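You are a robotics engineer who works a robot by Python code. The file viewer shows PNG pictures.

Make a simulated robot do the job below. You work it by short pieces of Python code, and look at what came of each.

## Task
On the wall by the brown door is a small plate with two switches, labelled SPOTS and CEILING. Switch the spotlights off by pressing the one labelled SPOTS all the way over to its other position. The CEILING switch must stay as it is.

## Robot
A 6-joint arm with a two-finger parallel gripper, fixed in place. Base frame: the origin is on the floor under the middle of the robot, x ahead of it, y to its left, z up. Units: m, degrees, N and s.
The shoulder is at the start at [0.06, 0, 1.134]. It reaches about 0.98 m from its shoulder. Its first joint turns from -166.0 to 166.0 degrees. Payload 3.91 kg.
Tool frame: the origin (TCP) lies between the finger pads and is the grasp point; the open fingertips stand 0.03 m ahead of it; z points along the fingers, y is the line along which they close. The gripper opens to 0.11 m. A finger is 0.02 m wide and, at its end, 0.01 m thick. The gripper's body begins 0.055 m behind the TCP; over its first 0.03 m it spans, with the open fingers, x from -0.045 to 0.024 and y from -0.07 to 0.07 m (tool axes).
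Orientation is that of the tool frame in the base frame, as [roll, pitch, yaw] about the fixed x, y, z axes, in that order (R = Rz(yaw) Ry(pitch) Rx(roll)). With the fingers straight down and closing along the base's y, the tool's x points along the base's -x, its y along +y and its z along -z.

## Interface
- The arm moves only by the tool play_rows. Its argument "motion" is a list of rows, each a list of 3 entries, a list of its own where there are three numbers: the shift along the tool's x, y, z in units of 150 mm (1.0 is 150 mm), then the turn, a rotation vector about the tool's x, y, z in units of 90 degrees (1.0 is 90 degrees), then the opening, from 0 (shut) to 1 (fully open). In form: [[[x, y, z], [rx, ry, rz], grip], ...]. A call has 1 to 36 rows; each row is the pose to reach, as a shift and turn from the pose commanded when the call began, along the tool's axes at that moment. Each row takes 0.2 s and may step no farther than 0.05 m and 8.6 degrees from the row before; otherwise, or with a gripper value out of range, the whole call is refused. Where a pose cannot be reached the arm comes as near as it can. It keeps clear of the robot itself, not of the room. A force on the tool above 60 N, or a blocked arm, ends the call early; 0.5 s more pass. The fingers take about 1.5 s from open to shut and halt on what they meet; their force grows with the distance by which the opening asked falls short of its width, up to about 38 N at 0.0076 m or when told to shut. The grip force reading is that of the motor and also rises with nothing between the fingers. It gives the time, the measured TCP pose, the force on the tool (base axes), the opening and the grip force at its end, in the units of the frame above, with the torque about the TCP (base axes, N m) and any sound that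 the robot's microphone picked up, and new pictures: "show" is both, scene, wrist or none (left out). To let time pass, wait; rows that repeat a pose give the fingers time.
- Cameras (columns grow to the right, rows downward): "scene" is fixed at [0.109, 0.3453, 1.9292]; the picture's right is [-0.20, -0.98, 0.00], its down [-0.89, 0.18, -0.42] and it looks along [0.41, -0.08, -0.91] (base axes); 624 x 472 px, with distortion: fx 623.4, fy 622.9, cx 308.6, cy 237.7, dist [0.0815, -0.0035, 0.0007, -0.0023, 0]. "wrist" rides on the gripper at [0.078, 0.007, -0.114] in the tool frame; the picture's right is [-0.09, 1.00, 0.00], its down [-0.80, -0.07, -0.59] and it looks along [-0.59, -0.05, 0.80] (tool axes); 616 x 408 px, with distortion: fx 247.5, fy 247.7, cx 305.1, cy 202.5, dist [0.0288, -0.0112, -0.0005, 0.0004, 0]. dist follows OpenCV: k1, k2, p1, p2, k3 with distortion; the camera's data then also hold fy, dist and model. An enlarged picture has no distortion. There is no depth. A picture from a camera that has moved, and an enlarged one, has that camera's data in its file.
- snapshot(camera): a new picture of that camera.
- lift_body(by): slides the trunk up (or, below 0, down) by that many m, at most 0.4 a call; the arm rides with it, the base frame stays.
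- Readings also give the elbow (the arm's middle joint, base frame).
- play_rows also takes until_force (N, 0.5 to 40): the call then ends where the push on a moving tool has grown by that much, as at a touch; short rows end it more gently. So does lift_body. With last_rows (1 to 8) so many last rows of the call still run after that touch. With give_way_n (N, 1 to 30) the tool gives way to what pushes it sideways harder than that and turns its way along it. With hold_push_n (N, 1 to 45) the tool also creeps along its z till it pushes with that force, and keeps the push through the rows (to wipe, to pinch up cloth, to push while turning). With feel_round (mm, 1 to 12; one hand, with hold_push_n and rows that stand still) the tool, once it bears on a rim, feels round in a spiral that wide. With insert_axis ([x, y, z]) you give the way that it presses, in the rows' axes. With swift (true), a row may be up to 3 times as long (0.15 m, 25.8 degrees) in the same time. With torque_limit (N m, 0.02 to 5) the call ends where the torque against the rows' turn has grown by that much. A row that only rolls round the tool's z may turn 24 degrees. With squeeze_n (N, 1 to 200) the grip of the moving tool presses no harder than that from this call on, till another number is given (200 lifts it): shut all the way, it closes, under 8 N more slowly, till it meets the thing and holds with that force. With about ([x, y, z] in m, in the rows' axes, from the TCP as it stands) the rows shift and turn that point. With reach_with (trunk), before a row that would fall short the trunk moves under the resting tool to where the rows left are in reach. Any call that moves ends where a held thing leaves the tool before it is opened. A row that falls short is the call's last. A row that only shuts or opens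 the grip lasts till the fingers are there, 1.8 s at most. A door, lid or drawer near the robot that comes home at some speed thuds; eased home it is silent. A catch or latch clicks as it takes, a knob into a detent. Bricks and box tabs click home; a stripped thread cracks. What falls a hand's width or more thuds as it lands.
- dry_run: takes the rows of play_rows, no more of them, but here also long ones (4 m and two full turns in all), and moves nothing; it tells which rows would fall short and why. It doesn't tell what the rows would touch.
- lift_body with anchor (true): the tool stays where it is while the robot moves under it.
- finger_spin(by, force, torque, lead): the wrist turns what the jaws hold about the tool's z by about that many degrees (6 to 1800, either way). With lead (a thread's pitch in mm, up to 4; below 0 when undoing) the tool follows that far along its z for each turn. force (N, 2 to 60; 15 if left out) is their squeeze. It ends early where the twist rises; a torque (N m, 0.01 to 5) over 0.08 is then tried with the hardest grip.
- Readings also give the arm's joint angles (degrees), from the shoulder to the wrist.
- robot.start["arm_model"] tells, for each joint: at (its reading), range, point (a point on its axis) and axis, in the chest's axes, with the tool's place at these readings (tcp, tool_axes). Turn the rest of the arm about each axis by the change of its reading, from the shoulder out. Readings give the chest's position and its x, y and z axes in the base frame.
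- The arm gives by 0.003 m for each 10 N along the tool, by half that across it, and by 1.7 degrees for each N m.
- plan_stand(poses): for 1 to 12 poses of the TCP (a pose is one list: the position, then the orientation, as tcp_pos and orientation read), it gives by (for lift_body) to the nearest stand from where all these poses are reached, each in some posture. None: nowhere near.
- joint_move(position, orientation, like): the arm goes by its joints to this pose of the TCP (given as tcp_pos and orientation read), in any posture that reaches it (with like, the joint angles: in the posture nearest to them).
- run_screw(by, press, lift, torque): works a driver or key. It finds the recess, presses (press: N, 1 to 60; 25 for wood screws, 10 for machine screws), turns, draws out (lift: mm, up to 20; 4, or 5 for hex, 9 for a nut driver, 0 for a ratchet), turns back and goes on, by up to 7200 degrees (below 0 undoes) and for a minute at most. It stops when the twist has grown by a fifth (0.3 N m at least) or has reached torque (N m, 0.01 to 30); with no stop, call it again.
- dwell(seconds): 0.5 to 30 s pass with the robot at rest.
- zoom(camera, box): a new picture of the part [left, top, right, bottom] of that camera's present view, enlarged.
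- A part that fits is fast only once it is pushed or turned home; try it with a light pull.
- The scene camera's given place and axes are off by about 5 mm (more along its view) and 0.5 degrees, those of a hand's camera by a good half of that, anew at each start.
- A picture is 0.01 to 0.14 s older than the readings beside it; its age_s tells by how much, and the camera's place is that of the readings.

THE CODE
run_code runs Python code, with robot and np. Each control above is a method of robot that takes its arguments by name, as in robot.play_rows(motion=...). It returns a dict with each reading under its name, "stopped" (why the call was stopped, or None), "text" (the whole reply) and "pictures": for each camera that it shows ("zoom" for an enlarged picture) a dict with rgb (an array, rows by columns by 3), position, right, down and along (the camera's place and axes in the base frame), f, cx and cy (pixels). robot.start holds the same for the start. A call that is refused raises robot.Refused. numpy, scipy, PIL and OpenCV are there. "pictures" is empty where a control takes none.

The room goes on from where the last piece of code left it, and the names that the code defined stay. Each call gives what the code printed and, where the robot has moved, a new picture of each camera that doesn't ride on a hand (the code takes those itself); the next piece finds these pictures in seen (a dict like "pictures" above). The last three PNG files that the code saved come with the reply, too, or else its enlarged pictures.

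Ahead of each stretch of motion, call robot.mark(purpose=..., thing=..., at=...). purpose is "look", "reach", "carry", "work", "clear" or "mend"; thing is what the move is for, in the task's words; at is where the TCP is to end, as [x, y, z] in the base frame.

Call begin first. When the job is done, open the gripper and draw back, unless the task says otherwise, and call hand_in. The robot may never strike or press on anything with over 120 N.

Request:
begin()

```text
The code runs in /workdir/runs/start0.
t: 0.0
tcp_pos: [0.3172, 0.284, 1.3696]
orientation: [-179.9, 0.0, 179.9]
ft_force: [0.9, 0.5, -0.8]
ft_torque: [0.01, -0.02, 0.02]
width: 0.1099
grip_force: 0.0
joint angles: [-47.7, -3.5, 0.0, 93.2, 0.0, 90.3, 47.7]
elbow: [0.0703, 0.0113, 1.5377]
trunk travel left (down, up): [-0.559, 0.051]
chest position: [0.0005, 0.0013, 1.1333]
chest axes: [[1.0, 0.0003, 0.0], [-0.0003, 1.0, 0.0], [0.0, 0.0, 1.0]]
at 0 s; pictures: scene
```

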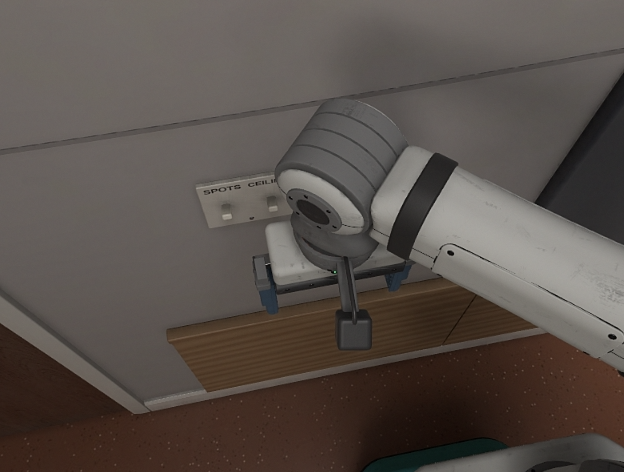

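```python
from PIL import Image
print({k:v for k,v in robot.start.items() if k not in('pictures',)})
z=robot.zoom(camera='scene',box=[185,160,305,250])
Image.fromarray(z['pictures']['zoom']['rgb']).save('z.png')
print({k:v for k,v in z['pictures']['zoom'].items() if k!='rgb'})
w=robot.snapshot(camera='wrist')
Image.fromarray(w['pictures']['wrist']['rgb']).save('w.png')
print({k:v for k,v in w['pictures']['wrist'].items() if k!='rgb'})
```

```text
{'stopped': None, 'text': 't: 0.0\ntcp_pos: [0.3172, 0.284, 1.3696]\norientation: [-179.9, 0.0, 179.9]\nft_force: [0.9, 0.5, -0.8]\nft_torque: [0.01, -0.02, 0.02]\nwidth: 0.1099\ngrip_force: 0.0\njoint angles: [-47.7, -3.5, 0.0, 93.2, 0.0, 90.3, 47.7]\nelbow: [0.0703, 0.0113, 1.5377]\ntrunk travel left (down, up): [-0.559, 0.051]\nchest position: [0.0005, 0.0013, 1.1333]\nchest axes: [[1.0, 0.0003, 0.0], [-0.0003, 1.0, 0.0], [0.0, 0.0, 1.0]]', 't': 0.0, 'tcp_pos': [0.3172, 0.284, 1.3696], 'orientation': [-179.9, 0.0, 179.9], 'ft_force': [0.9, 0.5, -0.8], 'ft_torque': [0.01, -0.02, 0.02], 'width': 0.1099, 'grip_force': 0.0, 'joint angles': [-47.7, -3.5, 0.0, 93.2, 0.0, 90.3, 47.7], 'elbow': [0.0703, 0.0113, 1.5377], 'trunk travel left (down, up)': [-0.559, 0.051], 'chest position': [0.0005, 0.0013, 1.1333], 'chest axes': [[1.0, 0.0003, 0.0], [-0.0003, 1.0, 0.0], [0.0, 0.0, 1.0]], 'arm_model': {'at': [-47.75, -3.52, 0.0, 93.22, -0.01, 90.31, 47.72], 'range': [[-164.0, 164.0], [-84.0, 118.0], [0.0, 0.0], [2.0, 147.0], [-164.0, 164.0], [-115.0, 115.0], [-172.0, 172.0]], 'point': [[0.06, 0.0, -0.1598], [0.06, -0.0001, 0.0002], [0.055, -0.0055, 0.1199], [0.0688, 0.0097, 0.4017], [0.1483, 0.0971, 0.4402], [0.3174, 0.2834, 0.4415], [0.3174, 0.2834, 0.3715]], 'axis': [[0.0, 0.0, -1.0], [-0.7402, 0.6724, 0.0], [0.0, 0.0, 0.0], [-0.7402,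 0.6724, 0.0], [0.6724, 0.7402, 0.0054], [-0.7402, 0.6724, -0.0001], [0.0, -0.0001, -1.0]], 'slides': [False, False, False, False, False, False, False], 'tcp': [0.3175, 0.2834, 0.2365], 'tool_axes': [[-1.0, -0.0004, 0.0], [-0.0004, 1.0, -0.0001], [0.0, -0.0001, -1.0]]}}
{'position': array([0.109 , 0.3453, 1.9292]), 'right': array([-0.1975, -0.9803,  0.    ]), 'down': array([-0.8891,  0.1791, -0.4212]), 'along': array([ 0.4129, -0.0832, -0.907 ]), 'f': 3257.4, 'cx': 642.7, 'cy': 406.3, 'age_s': 0.096}
{'position': array([0.2398, 0.2905, 1.4836]), 'right': array([8.600e-02, 9.963e-01, 8.000e-04]), 'down': array([ 0.8021, -0.0697,  0.593 ]), 'along': array([ 0.5909, -0.0503, -0.8052]), 'f': 247.5, 'cx': 305.1, 'cy': 202.5, 'fy': 247.7, 'dist': array([ 0.0288, -0.0112, -0.0005,  0.0004,  0.    ]), 'model': 'radial', 'age_s': 0.023}
at 0 s; pictures: z.png, w.png
```

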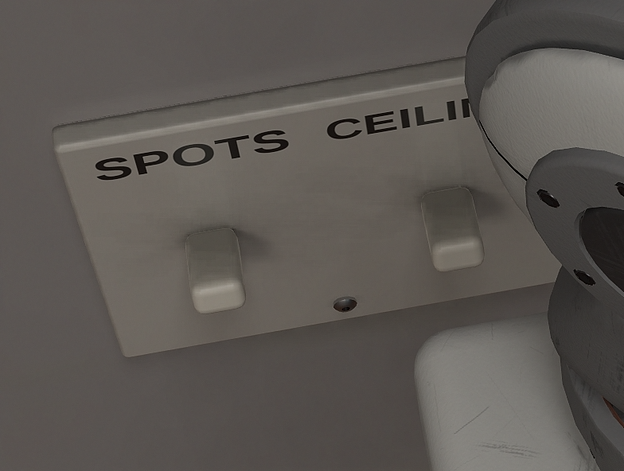

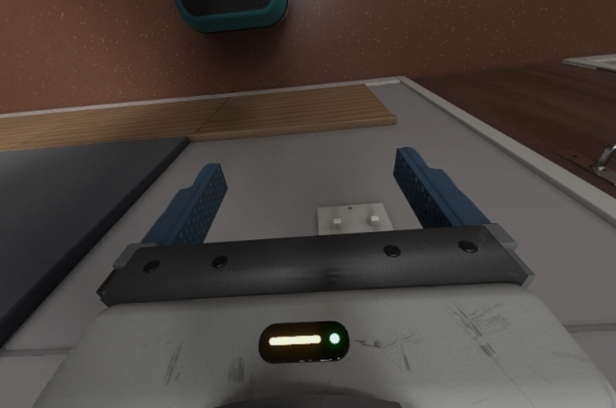

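```python
zs=z['pictures']['zoom']
zw=robot.zoom(camera='wrist',box=[305,185,405,251])['pictures']['zoom']
Image.fromarray(zw['rgb']).resize((1232,816),Image.LANCZOS).save('zw.png')
print({k:v for k,v in zw.items() if k!='rgb'}, zw['rgb'].shape)
zs2=robot.zoom(camera='scene',box=[190,165,294,243])['pictures']['zoom']
Image.fromarray(zs2['rgb']).resize((1248,944),Image.LANCZOS).save('zs.png')
print({k:v for k,v in zs2.items() if k!='rgb'}, zs2['rgb'].shape)
```

```text
{'position': array([0.2398, 0.2905, 1.4836]), 'right': array([8.600e-02, 9.963e-01, 8.000e-04]), 'down': array([ 0.8021, -0.0697,  0.593 ]), 'along': array([ 0.5909, -0.0503, -0.8052]), 'f': 1531.6, 'cx': 0.4, 'cy': 109.3, 'age_s': 0.023} (411, 616, 3)
{'position': array([0.109 , 0.3453, 1.9292]), 'right': array([-0.1975, -0.9803,  0.    ]), 'down': array([-0.8891,  0.1791, -0.4212]), 'along': array([ 0.4129, -0.0832, -0.907 ]), 'f': 3759.3, 'cx': 711.8, 'cy': 438.6, 'age_s': 0.096} (471, 624, 3)
at 0 s; pictures: zw.png, zs.png
```

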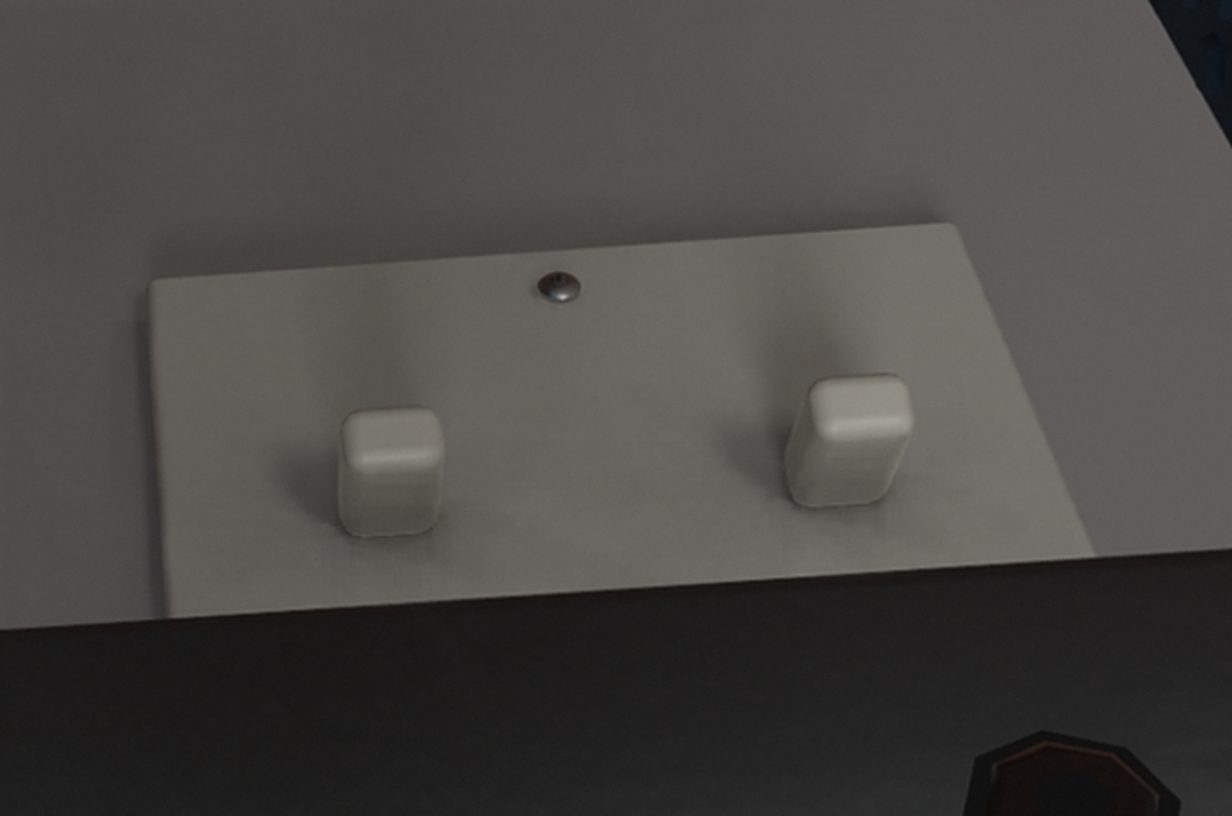

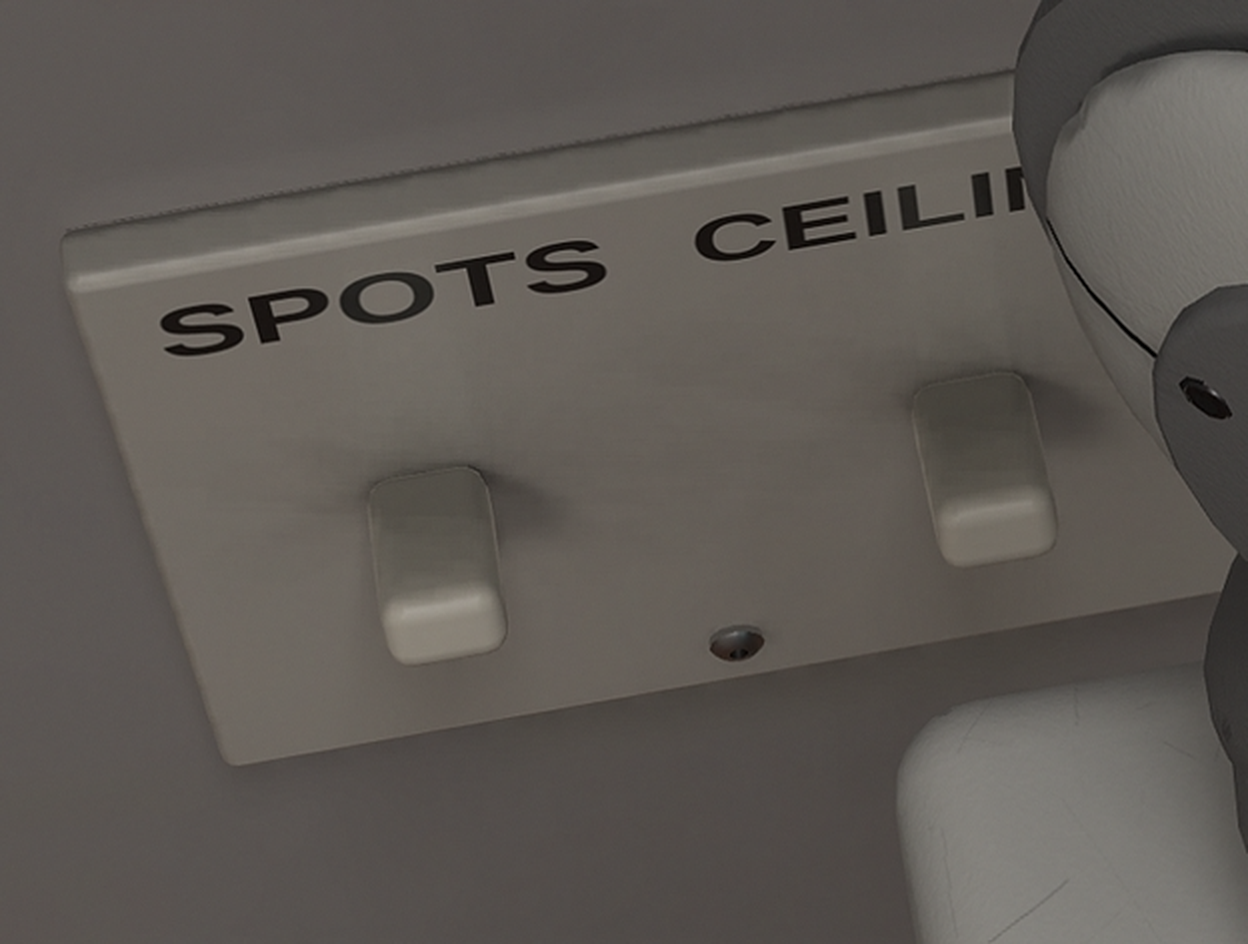

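```python
def ray(c,u,v):
    d=np.array(c['along'])+np.array(c['right'])*(u-c['cx'])/c['f']+np.array(c['down'])*(v-c['cy'])/c.get('fy',c['f'])
    return np.array(c['position']),d/np.linalg.norm(d)
def tri(rs):
    A=np.zeros((3,3));b=np.zeros(3)
    for p,d in rs:
        M=np.eye(3)-np.outer(d,d);A+=M;b+=M@p
    x=np.linalg.solve(A,b)
    return x,[round(float(np.linalg.norm(np.cross(x-p,d))),4) for p,d in rs]
S=lambda u,v:ray(zs2,(u+.5)/2-.5,(v+.5)*471/944-.5)
W=lambda u,v:ray(zw,(u+.5)/2-.5,(v+.5)*411/816-.5)
pts={'screw':((737,643),(559,287)),'cornerBL':((228,767),(957,222)),
'spots_tip':((446,630),(861,402)),'ceil_tip':((998,530),(392,436)),
'spots_root_top':((425,472),(838,506)),'ceil_root_top':((968,376),(388,536))}
for k,(a,b) in pts.items(): print(k,*tri([S(*a),W(*b)]))
```

```text
screw [0.51666577 0.34687265 1.13385277] [0.0011, 0.0011]
cornerBL [0.52036196 0.40841342 1.11927474] [0.0001, 0.0001]
spots_tip [0.49933769 0.37787098 1.18350898] [0.0007, 0.0007]
ceil_tip [0.49735212 0.31685182 1.18696232] [0.0018, 0.0018]
spots_root_top [0.52243238 0.37775121 1.17785938] [0.0009, 0.0009]
ceil_root_top [0.52097295 0.31663678 1.18005836] [0.0019, 0.0019]
at 0 s; pictures: none, as the robot has not moved
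```

```python
from scipy.spatial.transform import Rotation as Rot, Slerp
def hdir(r1,r2):
    n=np.cross(r1[1],r2[1]); d=np.cross(n,[0,0,1]); d/=np.linalg.norm(d); return d*np.sign(d[1])
print(hdir(S(240,766),S(1215,593)),hdir(S(75,229),S(1010,70)),hdir(W(160,280),W(945,222)))
def Rof(r): return Rot.from_euler('xyz',r['orientation'],degrees=True).as_matrix()
def Rtool(tilt,yaw=0):
    t=np.radians(tilt); zz=np.array([np.cos(t),0,-np.sin(t)]); yy=np.array([0,1.,0]); xx=np.cross(yy,zz)
    return Rot.from_euler('z',yaw,degrees=True).as_matrix()@np.c_[xx,yy,zz]
def rows(p0,R0,poses):
    return [[(R0.T@(np.array(p)-p0)/0.15).tolist(),(Rot.from_matrix(R0.T@R).as_rotvec(degrees=True)/90).tolist(),float(g)] for p,R,g in poses]
def path(p0,R0,g0,p1,R1,g1,n,ease=True):
    sl=Slerp([0,1],Rot.from_matrix([R0,R1])); out=[]
    for i in range(1,n+1):
        s=i/n; e=(0.5*s+0.5*(3*s*s-2*s**3)) if ease else s
        out.append((p0+(np.array(p1)-p0)*e,sl(min(e,1)).as_matrix(),g0+(g1-g0)*min(1,s*1.25)))
    return out
p0=np.array(robot.start['tcp_pos']);R0=Rof(robot.start)
R1=Rtool(20); p1=np.array([0.405,0.376,1.228])
m=rows(p0,R0,path(p0,R0,1,p1,R1,0,12))
print(robot.dry_run(motion=m)['text'])
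zz=robot.zoom(camera='scene',box=[230,235,334,320])
```

```text
[ 0.00218707  0.99999761 -0.        ] [ 0.00350172  0.99999387 -0.        ] [-0.00712585  0.99997461 -0.        ]
every row is in reach
at 0 s; pictures: scene, 007_zoom.png
```

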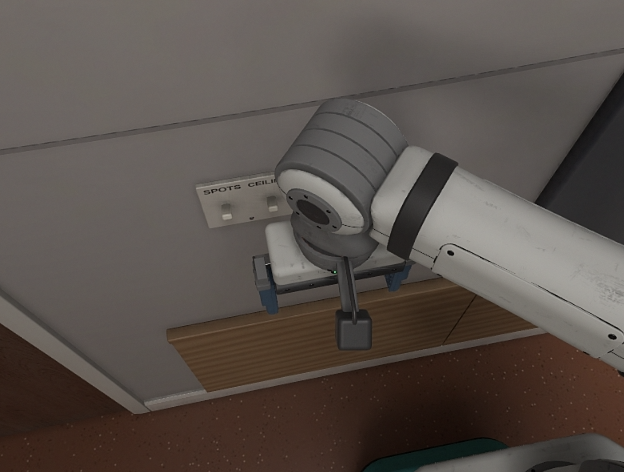

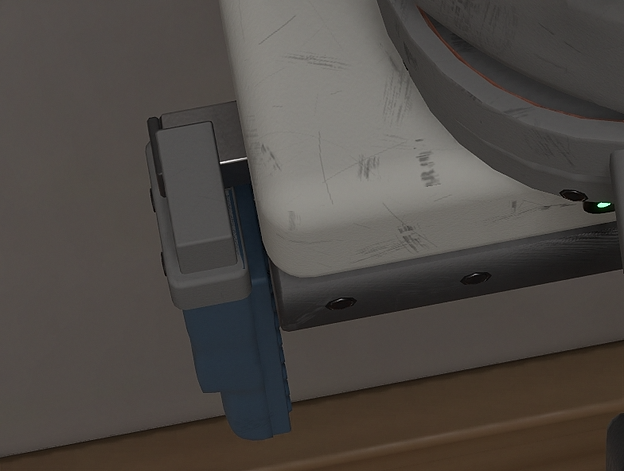

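```python
p1=np.array([0.415,0.377,1.226])
m=rows(p0,R0,path(p0,R0,1,p1,R1,0,12))
robot.mark(purpose='reach',thing='SPOTS switch',at=p1.tolist())
r=robot.play_rows(motion=m,show='wrist'); print(r['text'])
w1=r['pictures']['wrist']; Image.fromarray(w1['rgb']).resize((1232,816),Image.LANCZOS).save('w1.png')
print({k:v for k,v in w1.items() if k!='rgb'})
```

```text
t: 3.0
tcp_pos: [0.414, 0.3768, 1.2282]
orientation: [180.0, 69.7, 180.0]
ft_force: [0.8, 0.8, 0.3]
ft_torque: [0.0, 0.0, -0.03]
width: 0.0
grip_force: 29.6
joint angles: [-66.7, 10.8, 0.0, 121.6, -89.7, 59.6, 128.2]
elbow: [0.1052, 0.1012, 1.517]
joints allow a turn about the tool's z of: [40.0, -300.0]
trunk travel left (down, up): [-0.559, 0.051]
chest position: [0.0004, 0.0011, 1.1333]
chest axes: [[1.0, 0.0003, 0.0001], [-0.0003, 1.0, 0.0001], [-0.0001, -0.0001, 1.0]]
{'position': array([0.2807, 0.3833, 1.1934]), 'right': array([0.0292, 0.9962, 0.0824]), 'down': array([-0.2814, -0.0709,  0.957 ]), 'along': array([ 0.9592, -0.0511,  0.2782]), 'f': 247.5, 'cx': 305.1, 'cy': 202.5, 'fy': 247.7, 'dist': array([ 0.0288, -0.0112, -0.0005,  0.0004,  0.    ]), 'model': 'radial', 'age_s': 0.046}
at 3 s; pictures: scene, w1.png
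```

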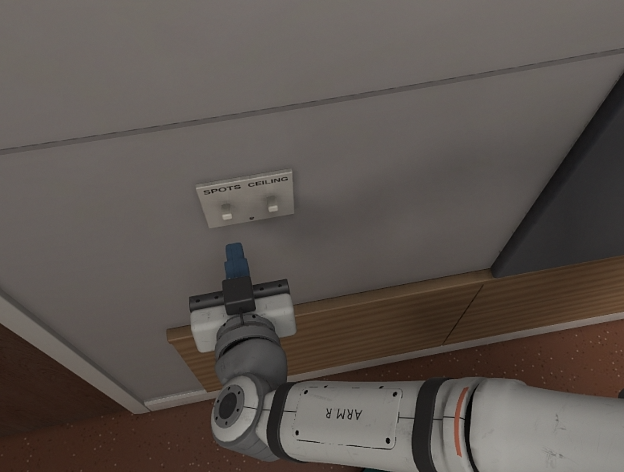

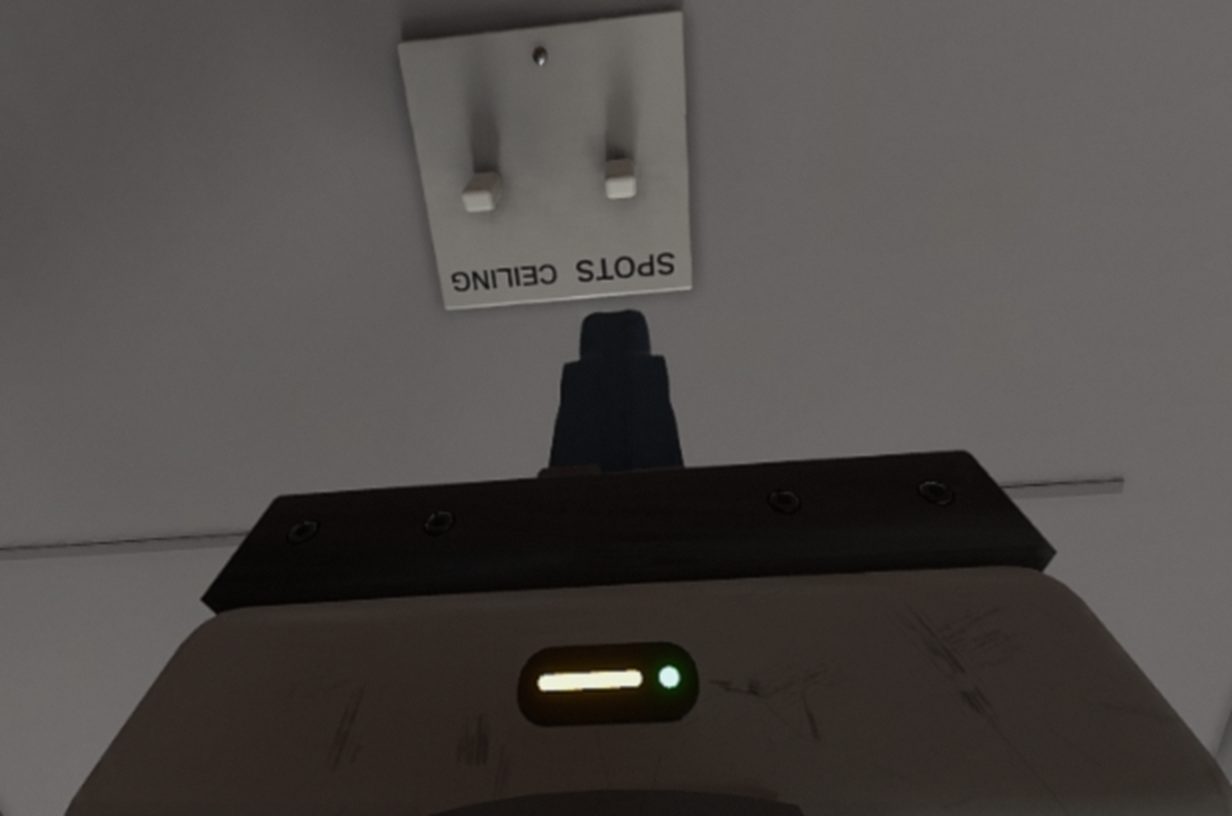

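```python
q=robot.zoom(camera='wrist',box=[160,0,432,180]); zw1=q['pictures']['zoom']; print(q['text'])
def save2(c,n): 
    h,w_=c['rgb'].shape[:2]; a=(255*(c['rgb']/255.)**0.7).astype(np.uint8); Image.fromarray(a).resize((2*w_,2*h),Image.LANCZOS).save(n); print(n,h,w_,{k:v for k,v in c.items() if k!='rgb'})
save2(zw1,'a.png')
zw2=robot.zoom(camera='wrist',box=[225,55,345,135])['pictures']['zoom']; save2(zw2,'b.png')
zs3=robot.zoom(camera='scene',box=[170,160,320,273])['pictures']['zoom']; save2(zs3,'c.png')
```

```text
2.28 times; it has an f, cx and cy of its own
a.png 411 616 {'position': array([0.2807, 0.3833, 1.1934]), 'right': array([0.0292, 0.9962, 0.0824]), 'down': array([-0.2814, -0.0709,  0.957 ]), 'along': array([ 0.9592, -0.0511,  0.2782]), 'f': 564.8, 'cx': 328.4, 'cy': 458.1, 'age_s': 0.046}
b.png 411 616 {'position': array([0.2807, 0.3833, 1.1934]), 'right': array([0.0292, 0.9962, 0.0824]), 'down': array([-0.2814, -0.0709,  0.957 ]), 'along': array([ 0.9592, -0.0511,  0.2782]), 'f': 1275.8, 'cx': 411.0, 'cy': 754.3, 'age_s': 0.046}
c.png 471 624 {'position': array([0.109 , 0.3453, 1.9292]), 'right': array([-0.1975, -0.9803,  0.    ]), 'down': array([-0.8891,  0.1791, -0.4212]), 'along': array([ 0.4129, -0.0832, -0.907 ]), 'f': 2598.4, 'cx': 575.4, 'cy': 323.9, 'age_s': 0.086}
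at 3 s; pictures: a.png, b.png, c.png
```

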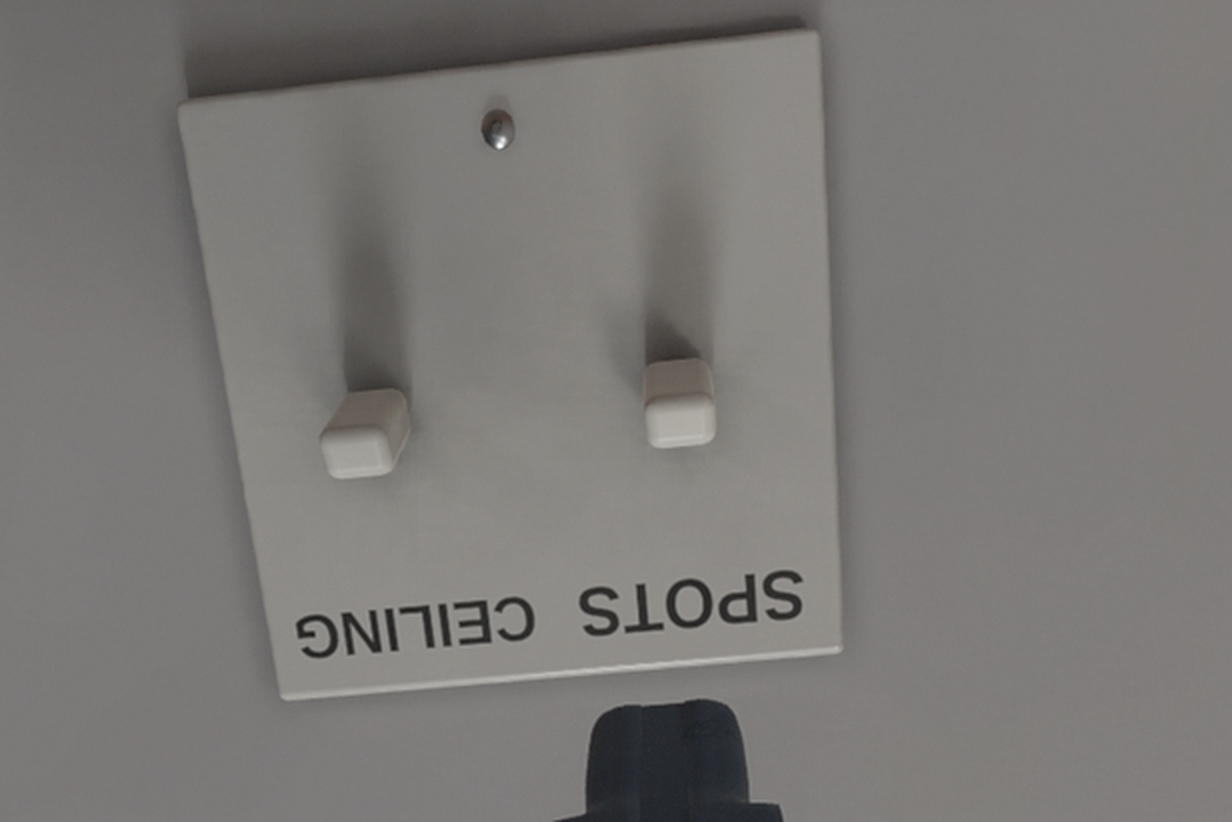

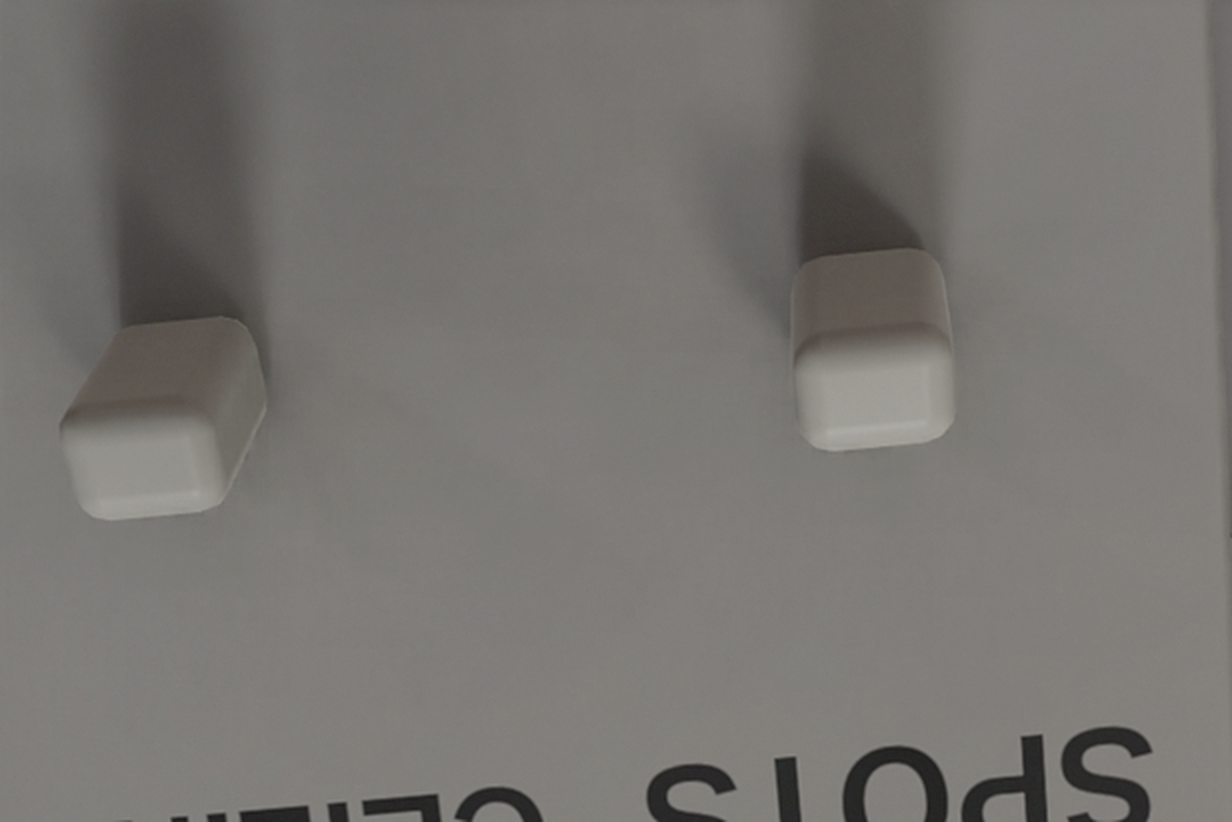

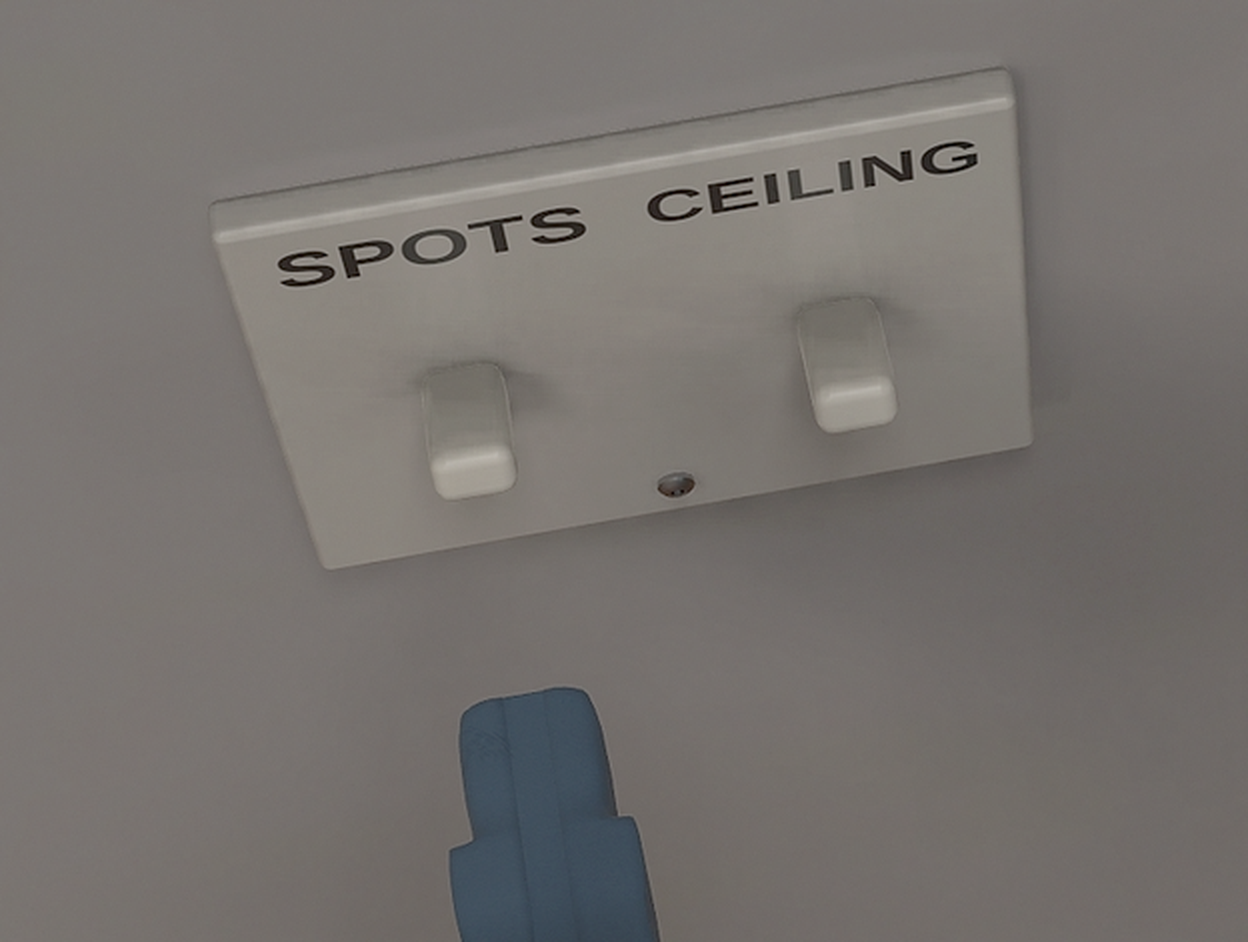

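```python
from scipy.optimize import least_squares
h=lambda u,v:((u+.5)/2-.5,(v+.5)/2-.5)
hw=lambda u,v:((u+.5)/2-.5,(v+.5)*411/816-.5)
obs={'screw':[(zs3,h(676,485)),(zw,hw(559,287)),(zw1,h(498,130))],
'BL':[(zs3,h(325,570)),(zw,hw(957,222)),(zw1,h(819,29))],
'BR':[(zs3,h(1033,445)),(zw,hw(150,280)),(zw1,h(178,102))],
'TL':[(zs3,h(216,242)),(zw1,h(843,653))],
'TR':[(zs3,h(1014,103)),(zw1,h(281,700))],
'spots_tip':[(zs3,h(474,475)),(zw,hw(861,402)),(zw2,h(876,391))],
'ceil_tip':[(zs3,h(856,407)),(zw,hw(392,436)),(zw2,h(142,463))],
'spots_root_top':[(zs3,h(461,364)),(zw,hw(838,506))],
}
for k,o in obs.items(): print(k,*tri([ray(c,*uv) for c,uv in o]))
pc=np.array(r['tcp_pos']);Rc=Rof(r)
for c,uv in [(zs3,h(524,693)),(zw1,h(662,704))]:
    p,d=ray(c,*uv); p=Rc.T@(p-pc); d=Rc.T@d
    print([ (p+d*(x-p[0])/d[0]).round(4) for x in(-0.01,-0.005,0,0.005,0.01)])
def proj(c,X,e):
    Rm=np.c_[c['right'],c['down'],c['along']]
    x=Rot.from_rotvec(e[3:]).as_matrix().T@(Rm.T@(X-c['position'])-e[:3])
    return np.array([c['cx']+c['f']*x[0]/x[2],c['cy']+c['f']*x[1]/x[2]])
keys=list(obs)
def res(v):
    es,ew=v[:6],v[6:12]; out=list(es/np.r_[.004,.004,.007,[np.radians(.4)]*3])+list(ew/np.r_[.0022,.0022,.004,[np.radians(.25)]*3])
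    X=v[12:].reshape(-1,3)
    for k,x in zip(keys,X):
        for c,uv in obs[k]:
            out+=list((proj(c,x,es if c is zs3 else ew)-uv)/1.2)
    out+=list((proj(zs3,pc+Rc@[-0.007,0,0.03],es)-h(524,693))/[2,4])
    out+=list((proj(zw1,pc+Rc@[0.008,0,0.029],ew)-h(662,704))/[1.5,6])
    return np.array(out)
v0=np.r_[np.zeros(12),np.concatenate([tri([ray(c,*uv) for c,uv in obs[k]])[0] for k in keys])]
s=least_squares(res,v0); print(s.cost,s.x[:12].round(4))
sd=np.sqrt(np.diag(np.linalg.inv(s.jac.T@s.jac)))
for k,x,e in zip(keys,s.x[12:].reshape(-1,3),sd[12:].reshape(-1,3)): print(k,x.round(4),e.round(4))
```

```text
screw [0.5340414  0.34999384 1.10632429] [0.0045, 0.0034, 0.0022]
BL [0.53437659 0.41339741 1.09595135] [0.0037, 0.0036, 0.002]
BR [0.53645568 0.28648078 1.09430215] [0.0058, 0.0037, 0.0027]
TL [0.53478795 0.41281223 1.21020712] [0.0024, 0.0024]
TR [0.53665324 0.2852441  1.21018846] [0.0036, 0.0036]
spots_tip [0.51194851 0.38173475 1.16457697] [0.0038, 0.0029, 0.002]
ceil_tip [0.51278417 0.31845384 1.1643894 ] [0.0047, 0.0031, 0.0023]
spots_root_top [0.52328023 0.377817   1.17711361] [0.0011, 0.0011]
[array([-0.01  , -0.0033,  0.0225]), array([-0.005 , -0.0031,  0.0276]), array([ 0.    , -0.0028,  0.0327]), array([ 0.005 , -0.0026,  0.0378]), array([ 0.01  , -0.0023,  0.0429])]
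[array([-0.01  , -0.0002,  0.0705]), array([-0.005 ,  0.0001,  0.0602]), array([0.    , 0.0005, 0.0499]), array([0.005 , 0.0009, 0.0396]), array([0.01  , 0.0013, 0.0292])]
4.105301532831496 [ 0.0001  0.0005  0.0056  0.0053 -0.0058 -0.0044 -0.0005  0.0007 -0.0001
  0.004  -0.0041  0.0006]
screw [0.5385 0.3502 1.1031] [0.0013 0.0006 0.0016]
BL [0.5396 0.4144 1.0918] [0.0014 0.0007 0.0016]
BR [0.5402 0.2862 1.0915] [0.0013 0.0008 0.0018]
TL [0.5392 0.4142 1.2102] [0.0011 0.0006 0.0011]
TR [0.5399 0.2861 1.2101] [0.0011 0.0008 0.0012]
spots_tip [0.5155 0.3821 1.1627] [0.001  0.0005 0.0012]
ceil_tip [0.5158 0.3184 1.1628] [0.0009 0.0006 0.0013]
spots_root_top [0.54   0.3819 1.1564] [0.0017 0.0006 0.002 ]
at 3 s; pictures: none, as the robot has not moved
```

```python
edge=np.array([0.01,0,0.03])
p2=np.array([0.5240,0.382,1.173])-R1@edge
print(p2)
pb=(pc+p1)/2
m=rows(pb,R1,path(pb,R1,0,p2,R1,0,7))
robot.mark(purpose='reach',thing='SPOTS switch',at=p2.tolist())
r=robot.play_rows(motion=m,show='wrist'); print(r['text'])
print('edge',np.array(r['tcp_pos'])+Rof(r)@edge)
save2(robot.zoom(camera='wrist',box=[170,70,390,215])['pictures']['zoom'],'a.png')
save2(robot.zoom(camera='scene',box=[170,160,320,273])['pictures']['zoom'],'c.png')
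```

```text
[0.49922942 0.382      1.19265753]
t: 4.9
tcp_pos: [0.5007, 0.3815, 1.1927]
orientation: [180.0, 69.7, 180.0]
ft_force: [-0.3, 0.8, -0.5]
ft_torque: [0.01, 0.01, 0.0]
width: 0.0
grip_force: 29.8
joint angles: [-57.0, 19.2, 0.0, 115.8, -98.4, 52.8, 131.8]
elbow: [0.1507, 0.1421, 1.5001]
joints allow a turn about the tool's z of: [40.0, -300.0]
trunk travel left (down, up): [-0.559, 0.051]
chest position: [0.0004, 0.0012, 1.1333]
chest axes: [[1.0, 0.0003, 0.0001], [-0.0003, 1.0, 0.0], [-0.0001, 0.0, 1.0]]
edge [0.52536731 0.3815     1.17291304]
a.png 411 616 {'position': array([0.3671, 0.3892, 1.1593]), 'right': array([0.0329, 0.9961, 0.0822]), 'down': array([-0.2813, -0.0696,  0.9571]), 'along': array([ 0.959 , -0.0546,  0.278 ]), 'f': 696.8, 'cx': 377.7, 'cy': 372.5, 'age_s': 0.017}
c.png 471 624 {'position': array([0.109 , 0.3453, 1.9292]), 'right': array([-0.1975, -0.9803,  0.    ]), 'down': array([-0.8891,  0.1791, -0.4212]), 'along': array([ 0.4129, -0.0832, -0.907 ]), 'f': 2598.4, 'cx': 575.4, 'cy': 323.9, 'age_s': 0.057}
at 5 s; pictures: scene, a.png, c.png
```

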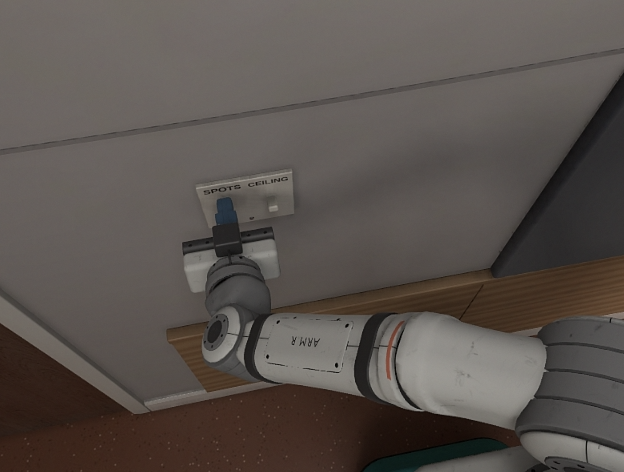

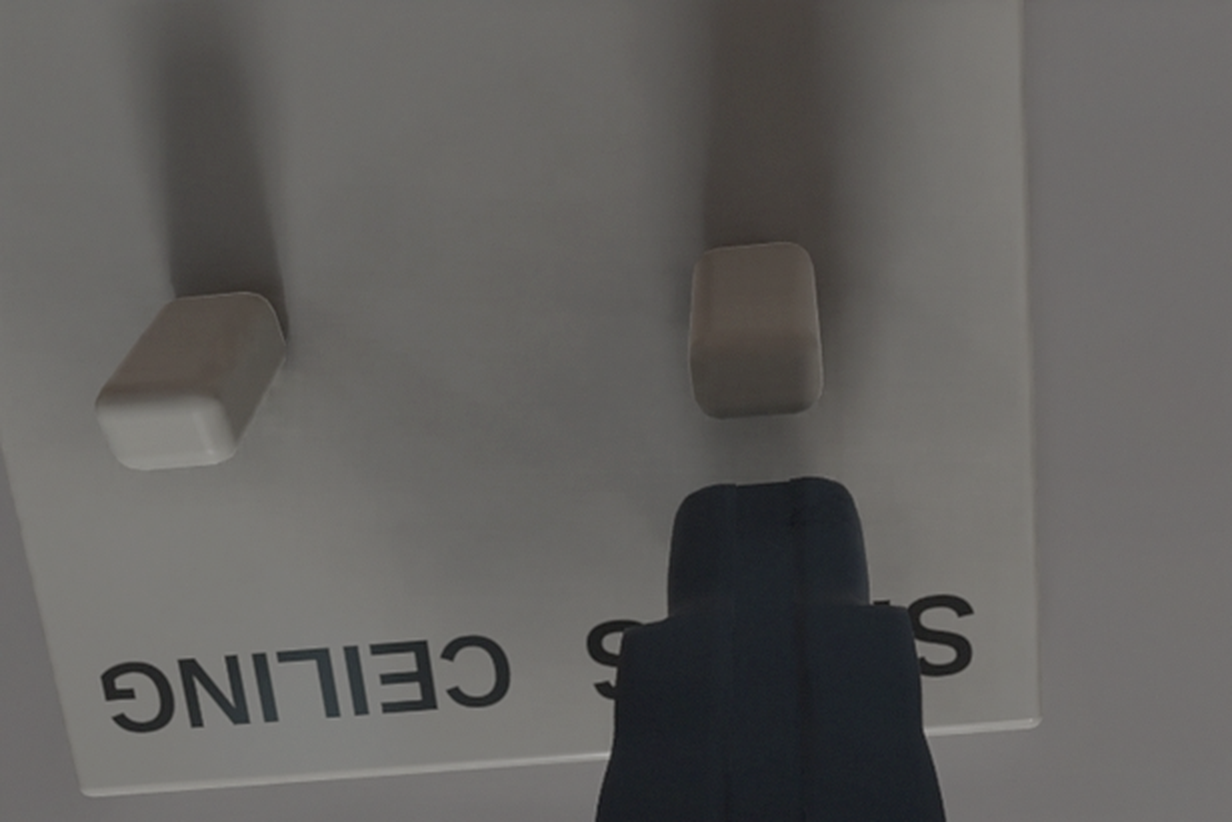

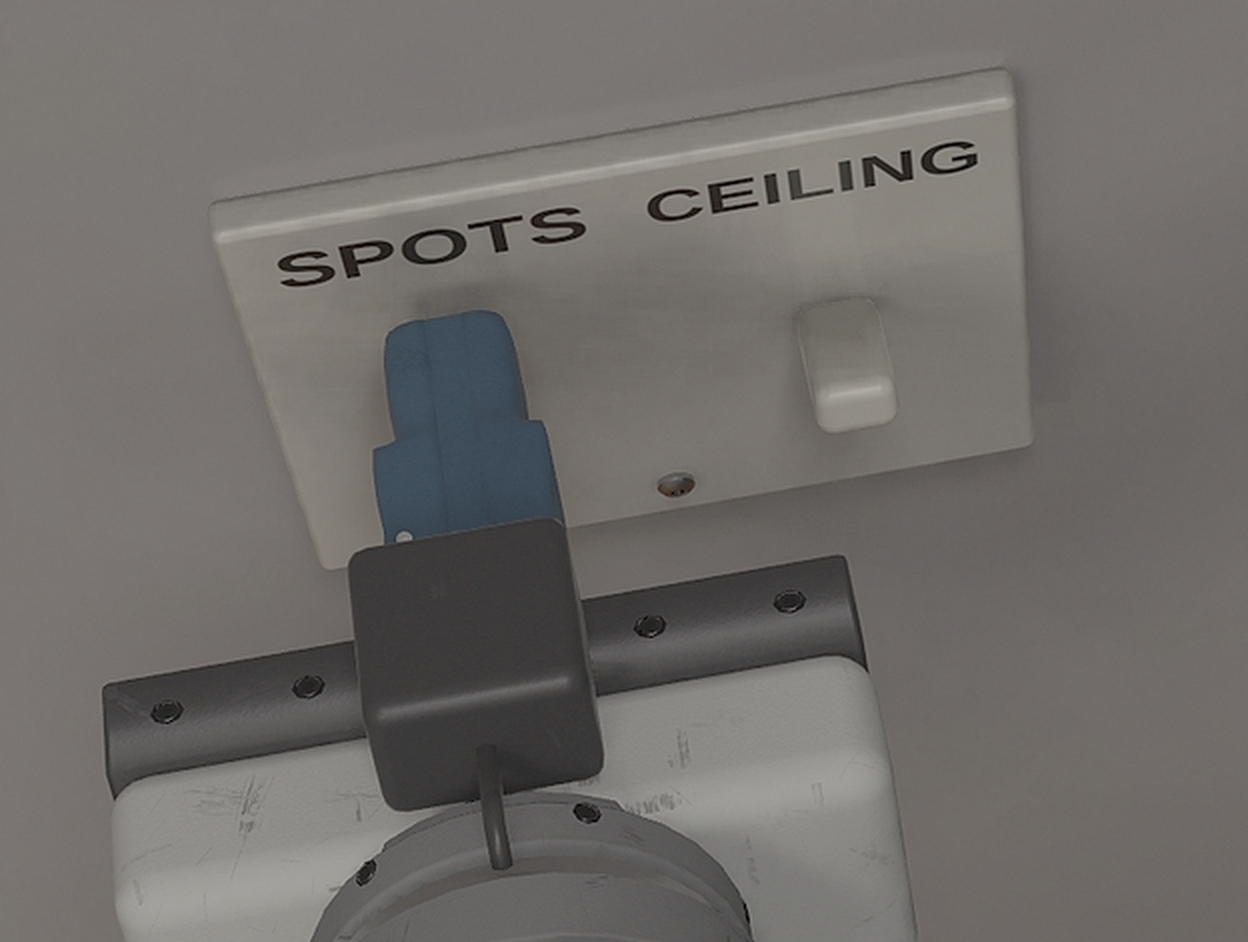

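```python
pc=np.array(r['tcp_pos'])
p3=pc+[-0.002,0,-0.026]
m=rows(pc,R1,path(pc,R1,0,p3,R1,0,8,ease=False))
robot.mark(purpose='work',thing='SPOTS switch',at=p3.tolist())
r=robot.play_rows(motion=m,until_force=12,show='wrist'); print(r['text'])
print('edge',np.array(r['tcp_pos'])+Rof(r)@edge)
save2(robot.zoom(camera='wrist',box=[170,90,390,235])['pictures']['zoom'],'a.png')
save2(robot.zoom(camera='scene',box=[170,160,320,273])['pictures']['zoom'],'c.png')
```

```text
t: 6.9
tcp_pos: [0.4988, 0.3826, 1.1668]
orientation: [-179.9, 69.7, -179.9]
ft_force: [0.3, 0.4, 0.6]
ft_torque: [0.0, -0.02, -0.01]
width: 0.0
grip_force: 29.7
joint angles: [-57.3, 21.7, 0.0, 117.2, -101.0, 53.6, 136.5]
elbow: [0.1589, 0.1555, 1.4921]
joints allow a turn about the tool's z of: [30.0, -310.0]
trunk travel left (down, up): [-0.559, 0.051]
chest position: [0.0007, 0.0013, 1.1333]
chest axes: [[1.0, 0.0003, -0.0002], [-0.0003, 1.0, -0.0001], [0.0002, 0.0001, 1.0]]
heard: click
edge [0.52346732 0.38259069 1.14701306]
a.png 411 616 {'position': array([0.3641, 0.3898, 1.1329]), 'right': array([0.0311, 0.9962, 0.0817]), 'down': array([-0.2804, -0.0698,  0.9574]), 'along': array([ 0.9594, -0.0526,  0.2771]), 'f': 697.1, 'cx': 377.8, 'cy': 316.9, 'age_s': 0.043}
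c.png 471 624 {'position': array([0.109 , 0.3453, 1.9292]), 'right': array([-0.1975, -0.9803,  0.    ]), 'down': array([-0.8891,  0.1791, -0.4212]), 'along': array([ 0.4129, -0.0832, -0.907 ]), 'f': 2598.4, 'cx': 575.4, 'cy': 323.9, 'age_s': 0.05}
at 7 s; pictures: scene, a.png, c.png
```

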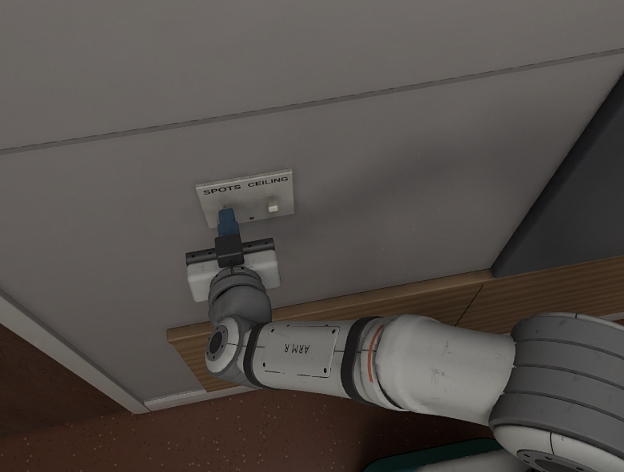

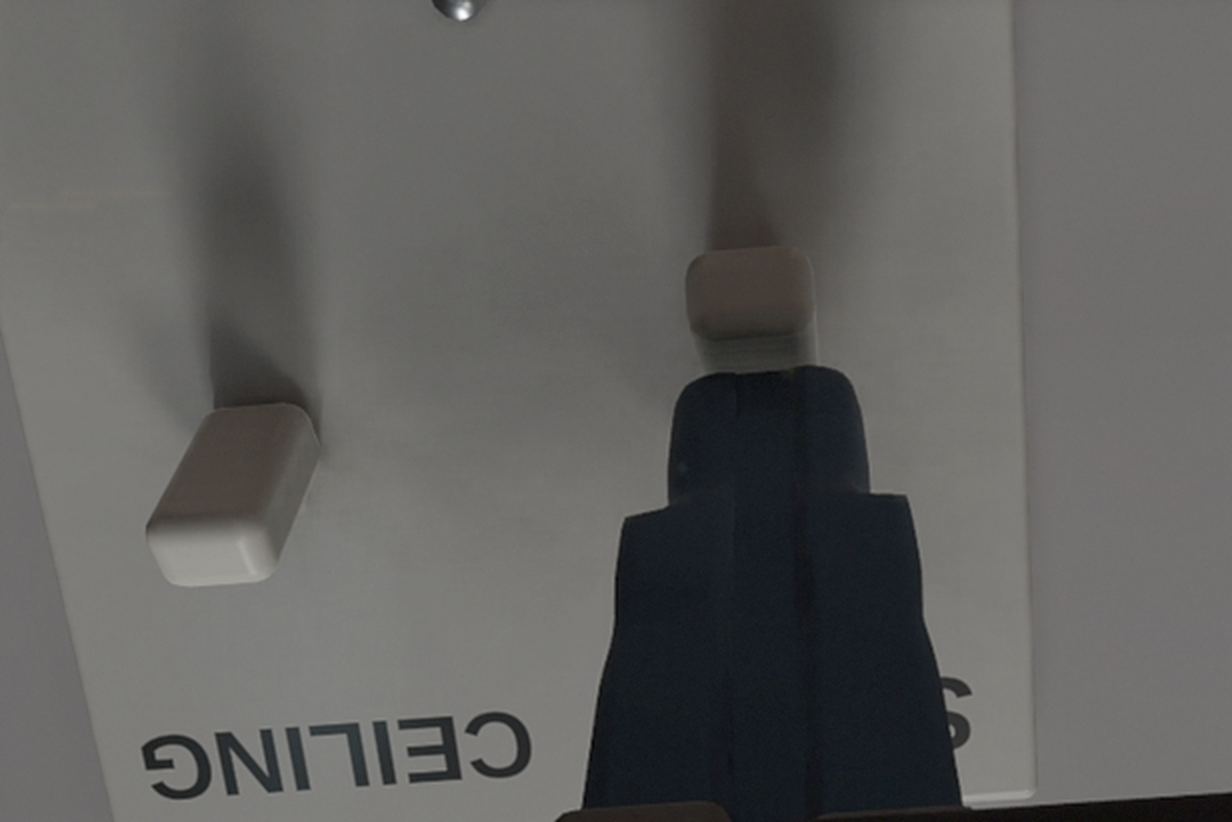

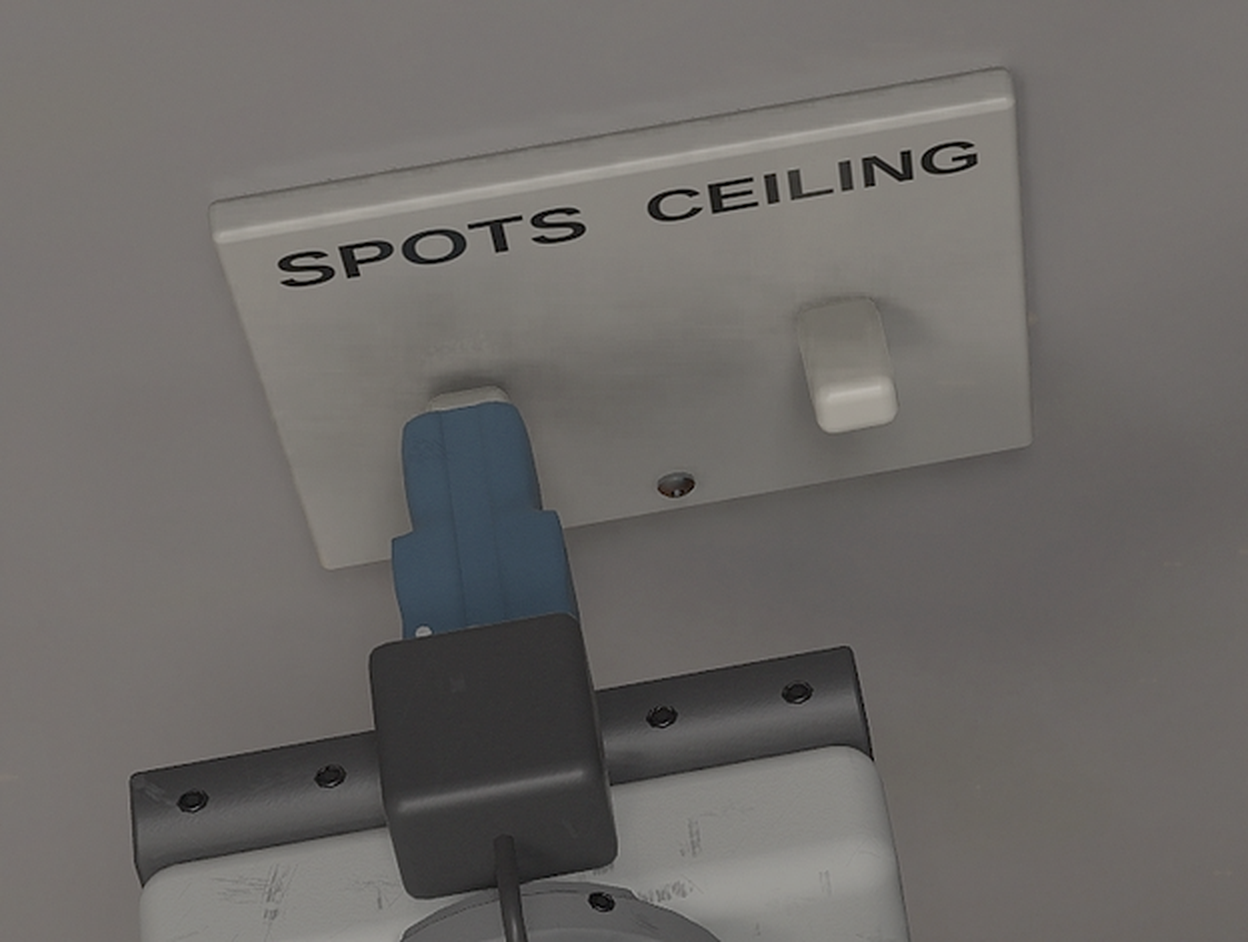

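```python
c=robot.zoom(camera='wrist',box=[170,90,390,235])['pictures']['zoom']
for k,uv in [('spots',h(750,293)),('ceil',h(212,552))]:
    t=least_squares(lambda v:proj(c,np.r_[0.5156,v],s.x[6:12])-uv,[0.38,1.15]); print(k,t.x.round(4), 'from plate middle',round(t.x[1]-1.151,4))
```

```text
spots [0.3828 1.1391] from plate middle -0.0119
ceil [0.3197 1.1625] from plate middle 0.0115
at 7 s; pictures: 022_zoom.png
```

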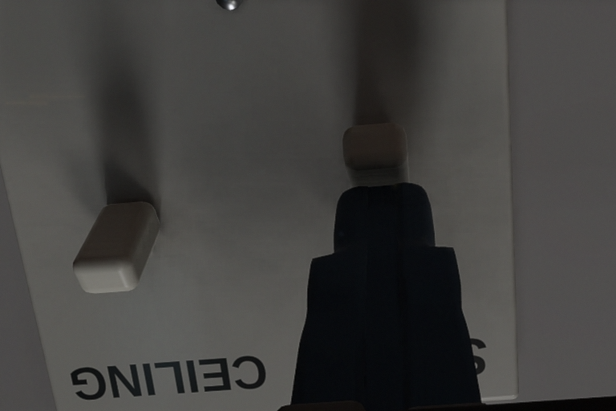

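```python
pc=np.array(r['tcp_pos']); p4=pc-R1[:,2]*0.12
ps=path(pc,R1,0,p4,R1,0,8)
ps=[(p,R,g) for (p,R,_),g in zip(ps,[0,0,0.2,0.4,0.6,0.8,1,1])]
robot.mark(purpose='clear',thing='SPOTS switch',at=p4.tolist())
r=robot.play_rows(motion=rows(pc,R1,ps),show='wrist'); print(r['text'])
save2(robot.zoom(camera='wrist',box=[170,20,410,180])['pictures']['zoom'],'a.png')
save2(robot.zoom(camera='scene',box=[170,160,320,273])['pictures']['zoom'],'c.png')
```

```text
t: 8.9
tcp_pos: [0.3834, 0.3811, 1.2071]
orientation: [179.6, 69.8, 179.9]
ft_force: [0.2, -1.2, 0.0]
ft_torque: [0.01, -0.02, -0.03]
width: 0.1101
grip_force: 0.1
joint angles: [-70.9, 11.7, 0.0, 124.4, -89.0, 62.4, 132.5]
elbow: [0.0977, 0.1129, 1.5199]
joints allow a turn about the tool's z of: [40.0, -300.0]
trunk travel left (down, up): [-0.559, 0.051]
chest position: [0.0003, 0.0012, 1.1333]
chest axes: [[1.0, 0.0002, 0.0002], [-0.0002, 1.0, 0.0], [-0.0002, 0.0, 1.0]]
a.png 411 616 {'position': array([0.2501, 0.3868, 1.1724]), 'right': array([0.0266, 0.9961, 0.0848]), 'down': array([-0.2821, -0.0739,  0.9565]), 'along': array([ 0.959 , -0.0493,  0.2791]), 'f': 639.2, 'cx': 346.5, 'cy': 466.5, 'age_s': 0.037}
c.png 471 624 {'position': array([0.109 , 0.3453, 1.9292]), 'right': array([-0.1975, -0.9803,  0.    ]), 'down': array([-0.8891,  0.1791, -0.4212]), 'along': array([ 0.4129, -0.0832, -0.907 ]), 'f': 2598.4, 'cx': 575.4, 'cy': 323.9, 'age_s': 0.043}
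at 9 s; pictures: scene, a.png, c.png
```

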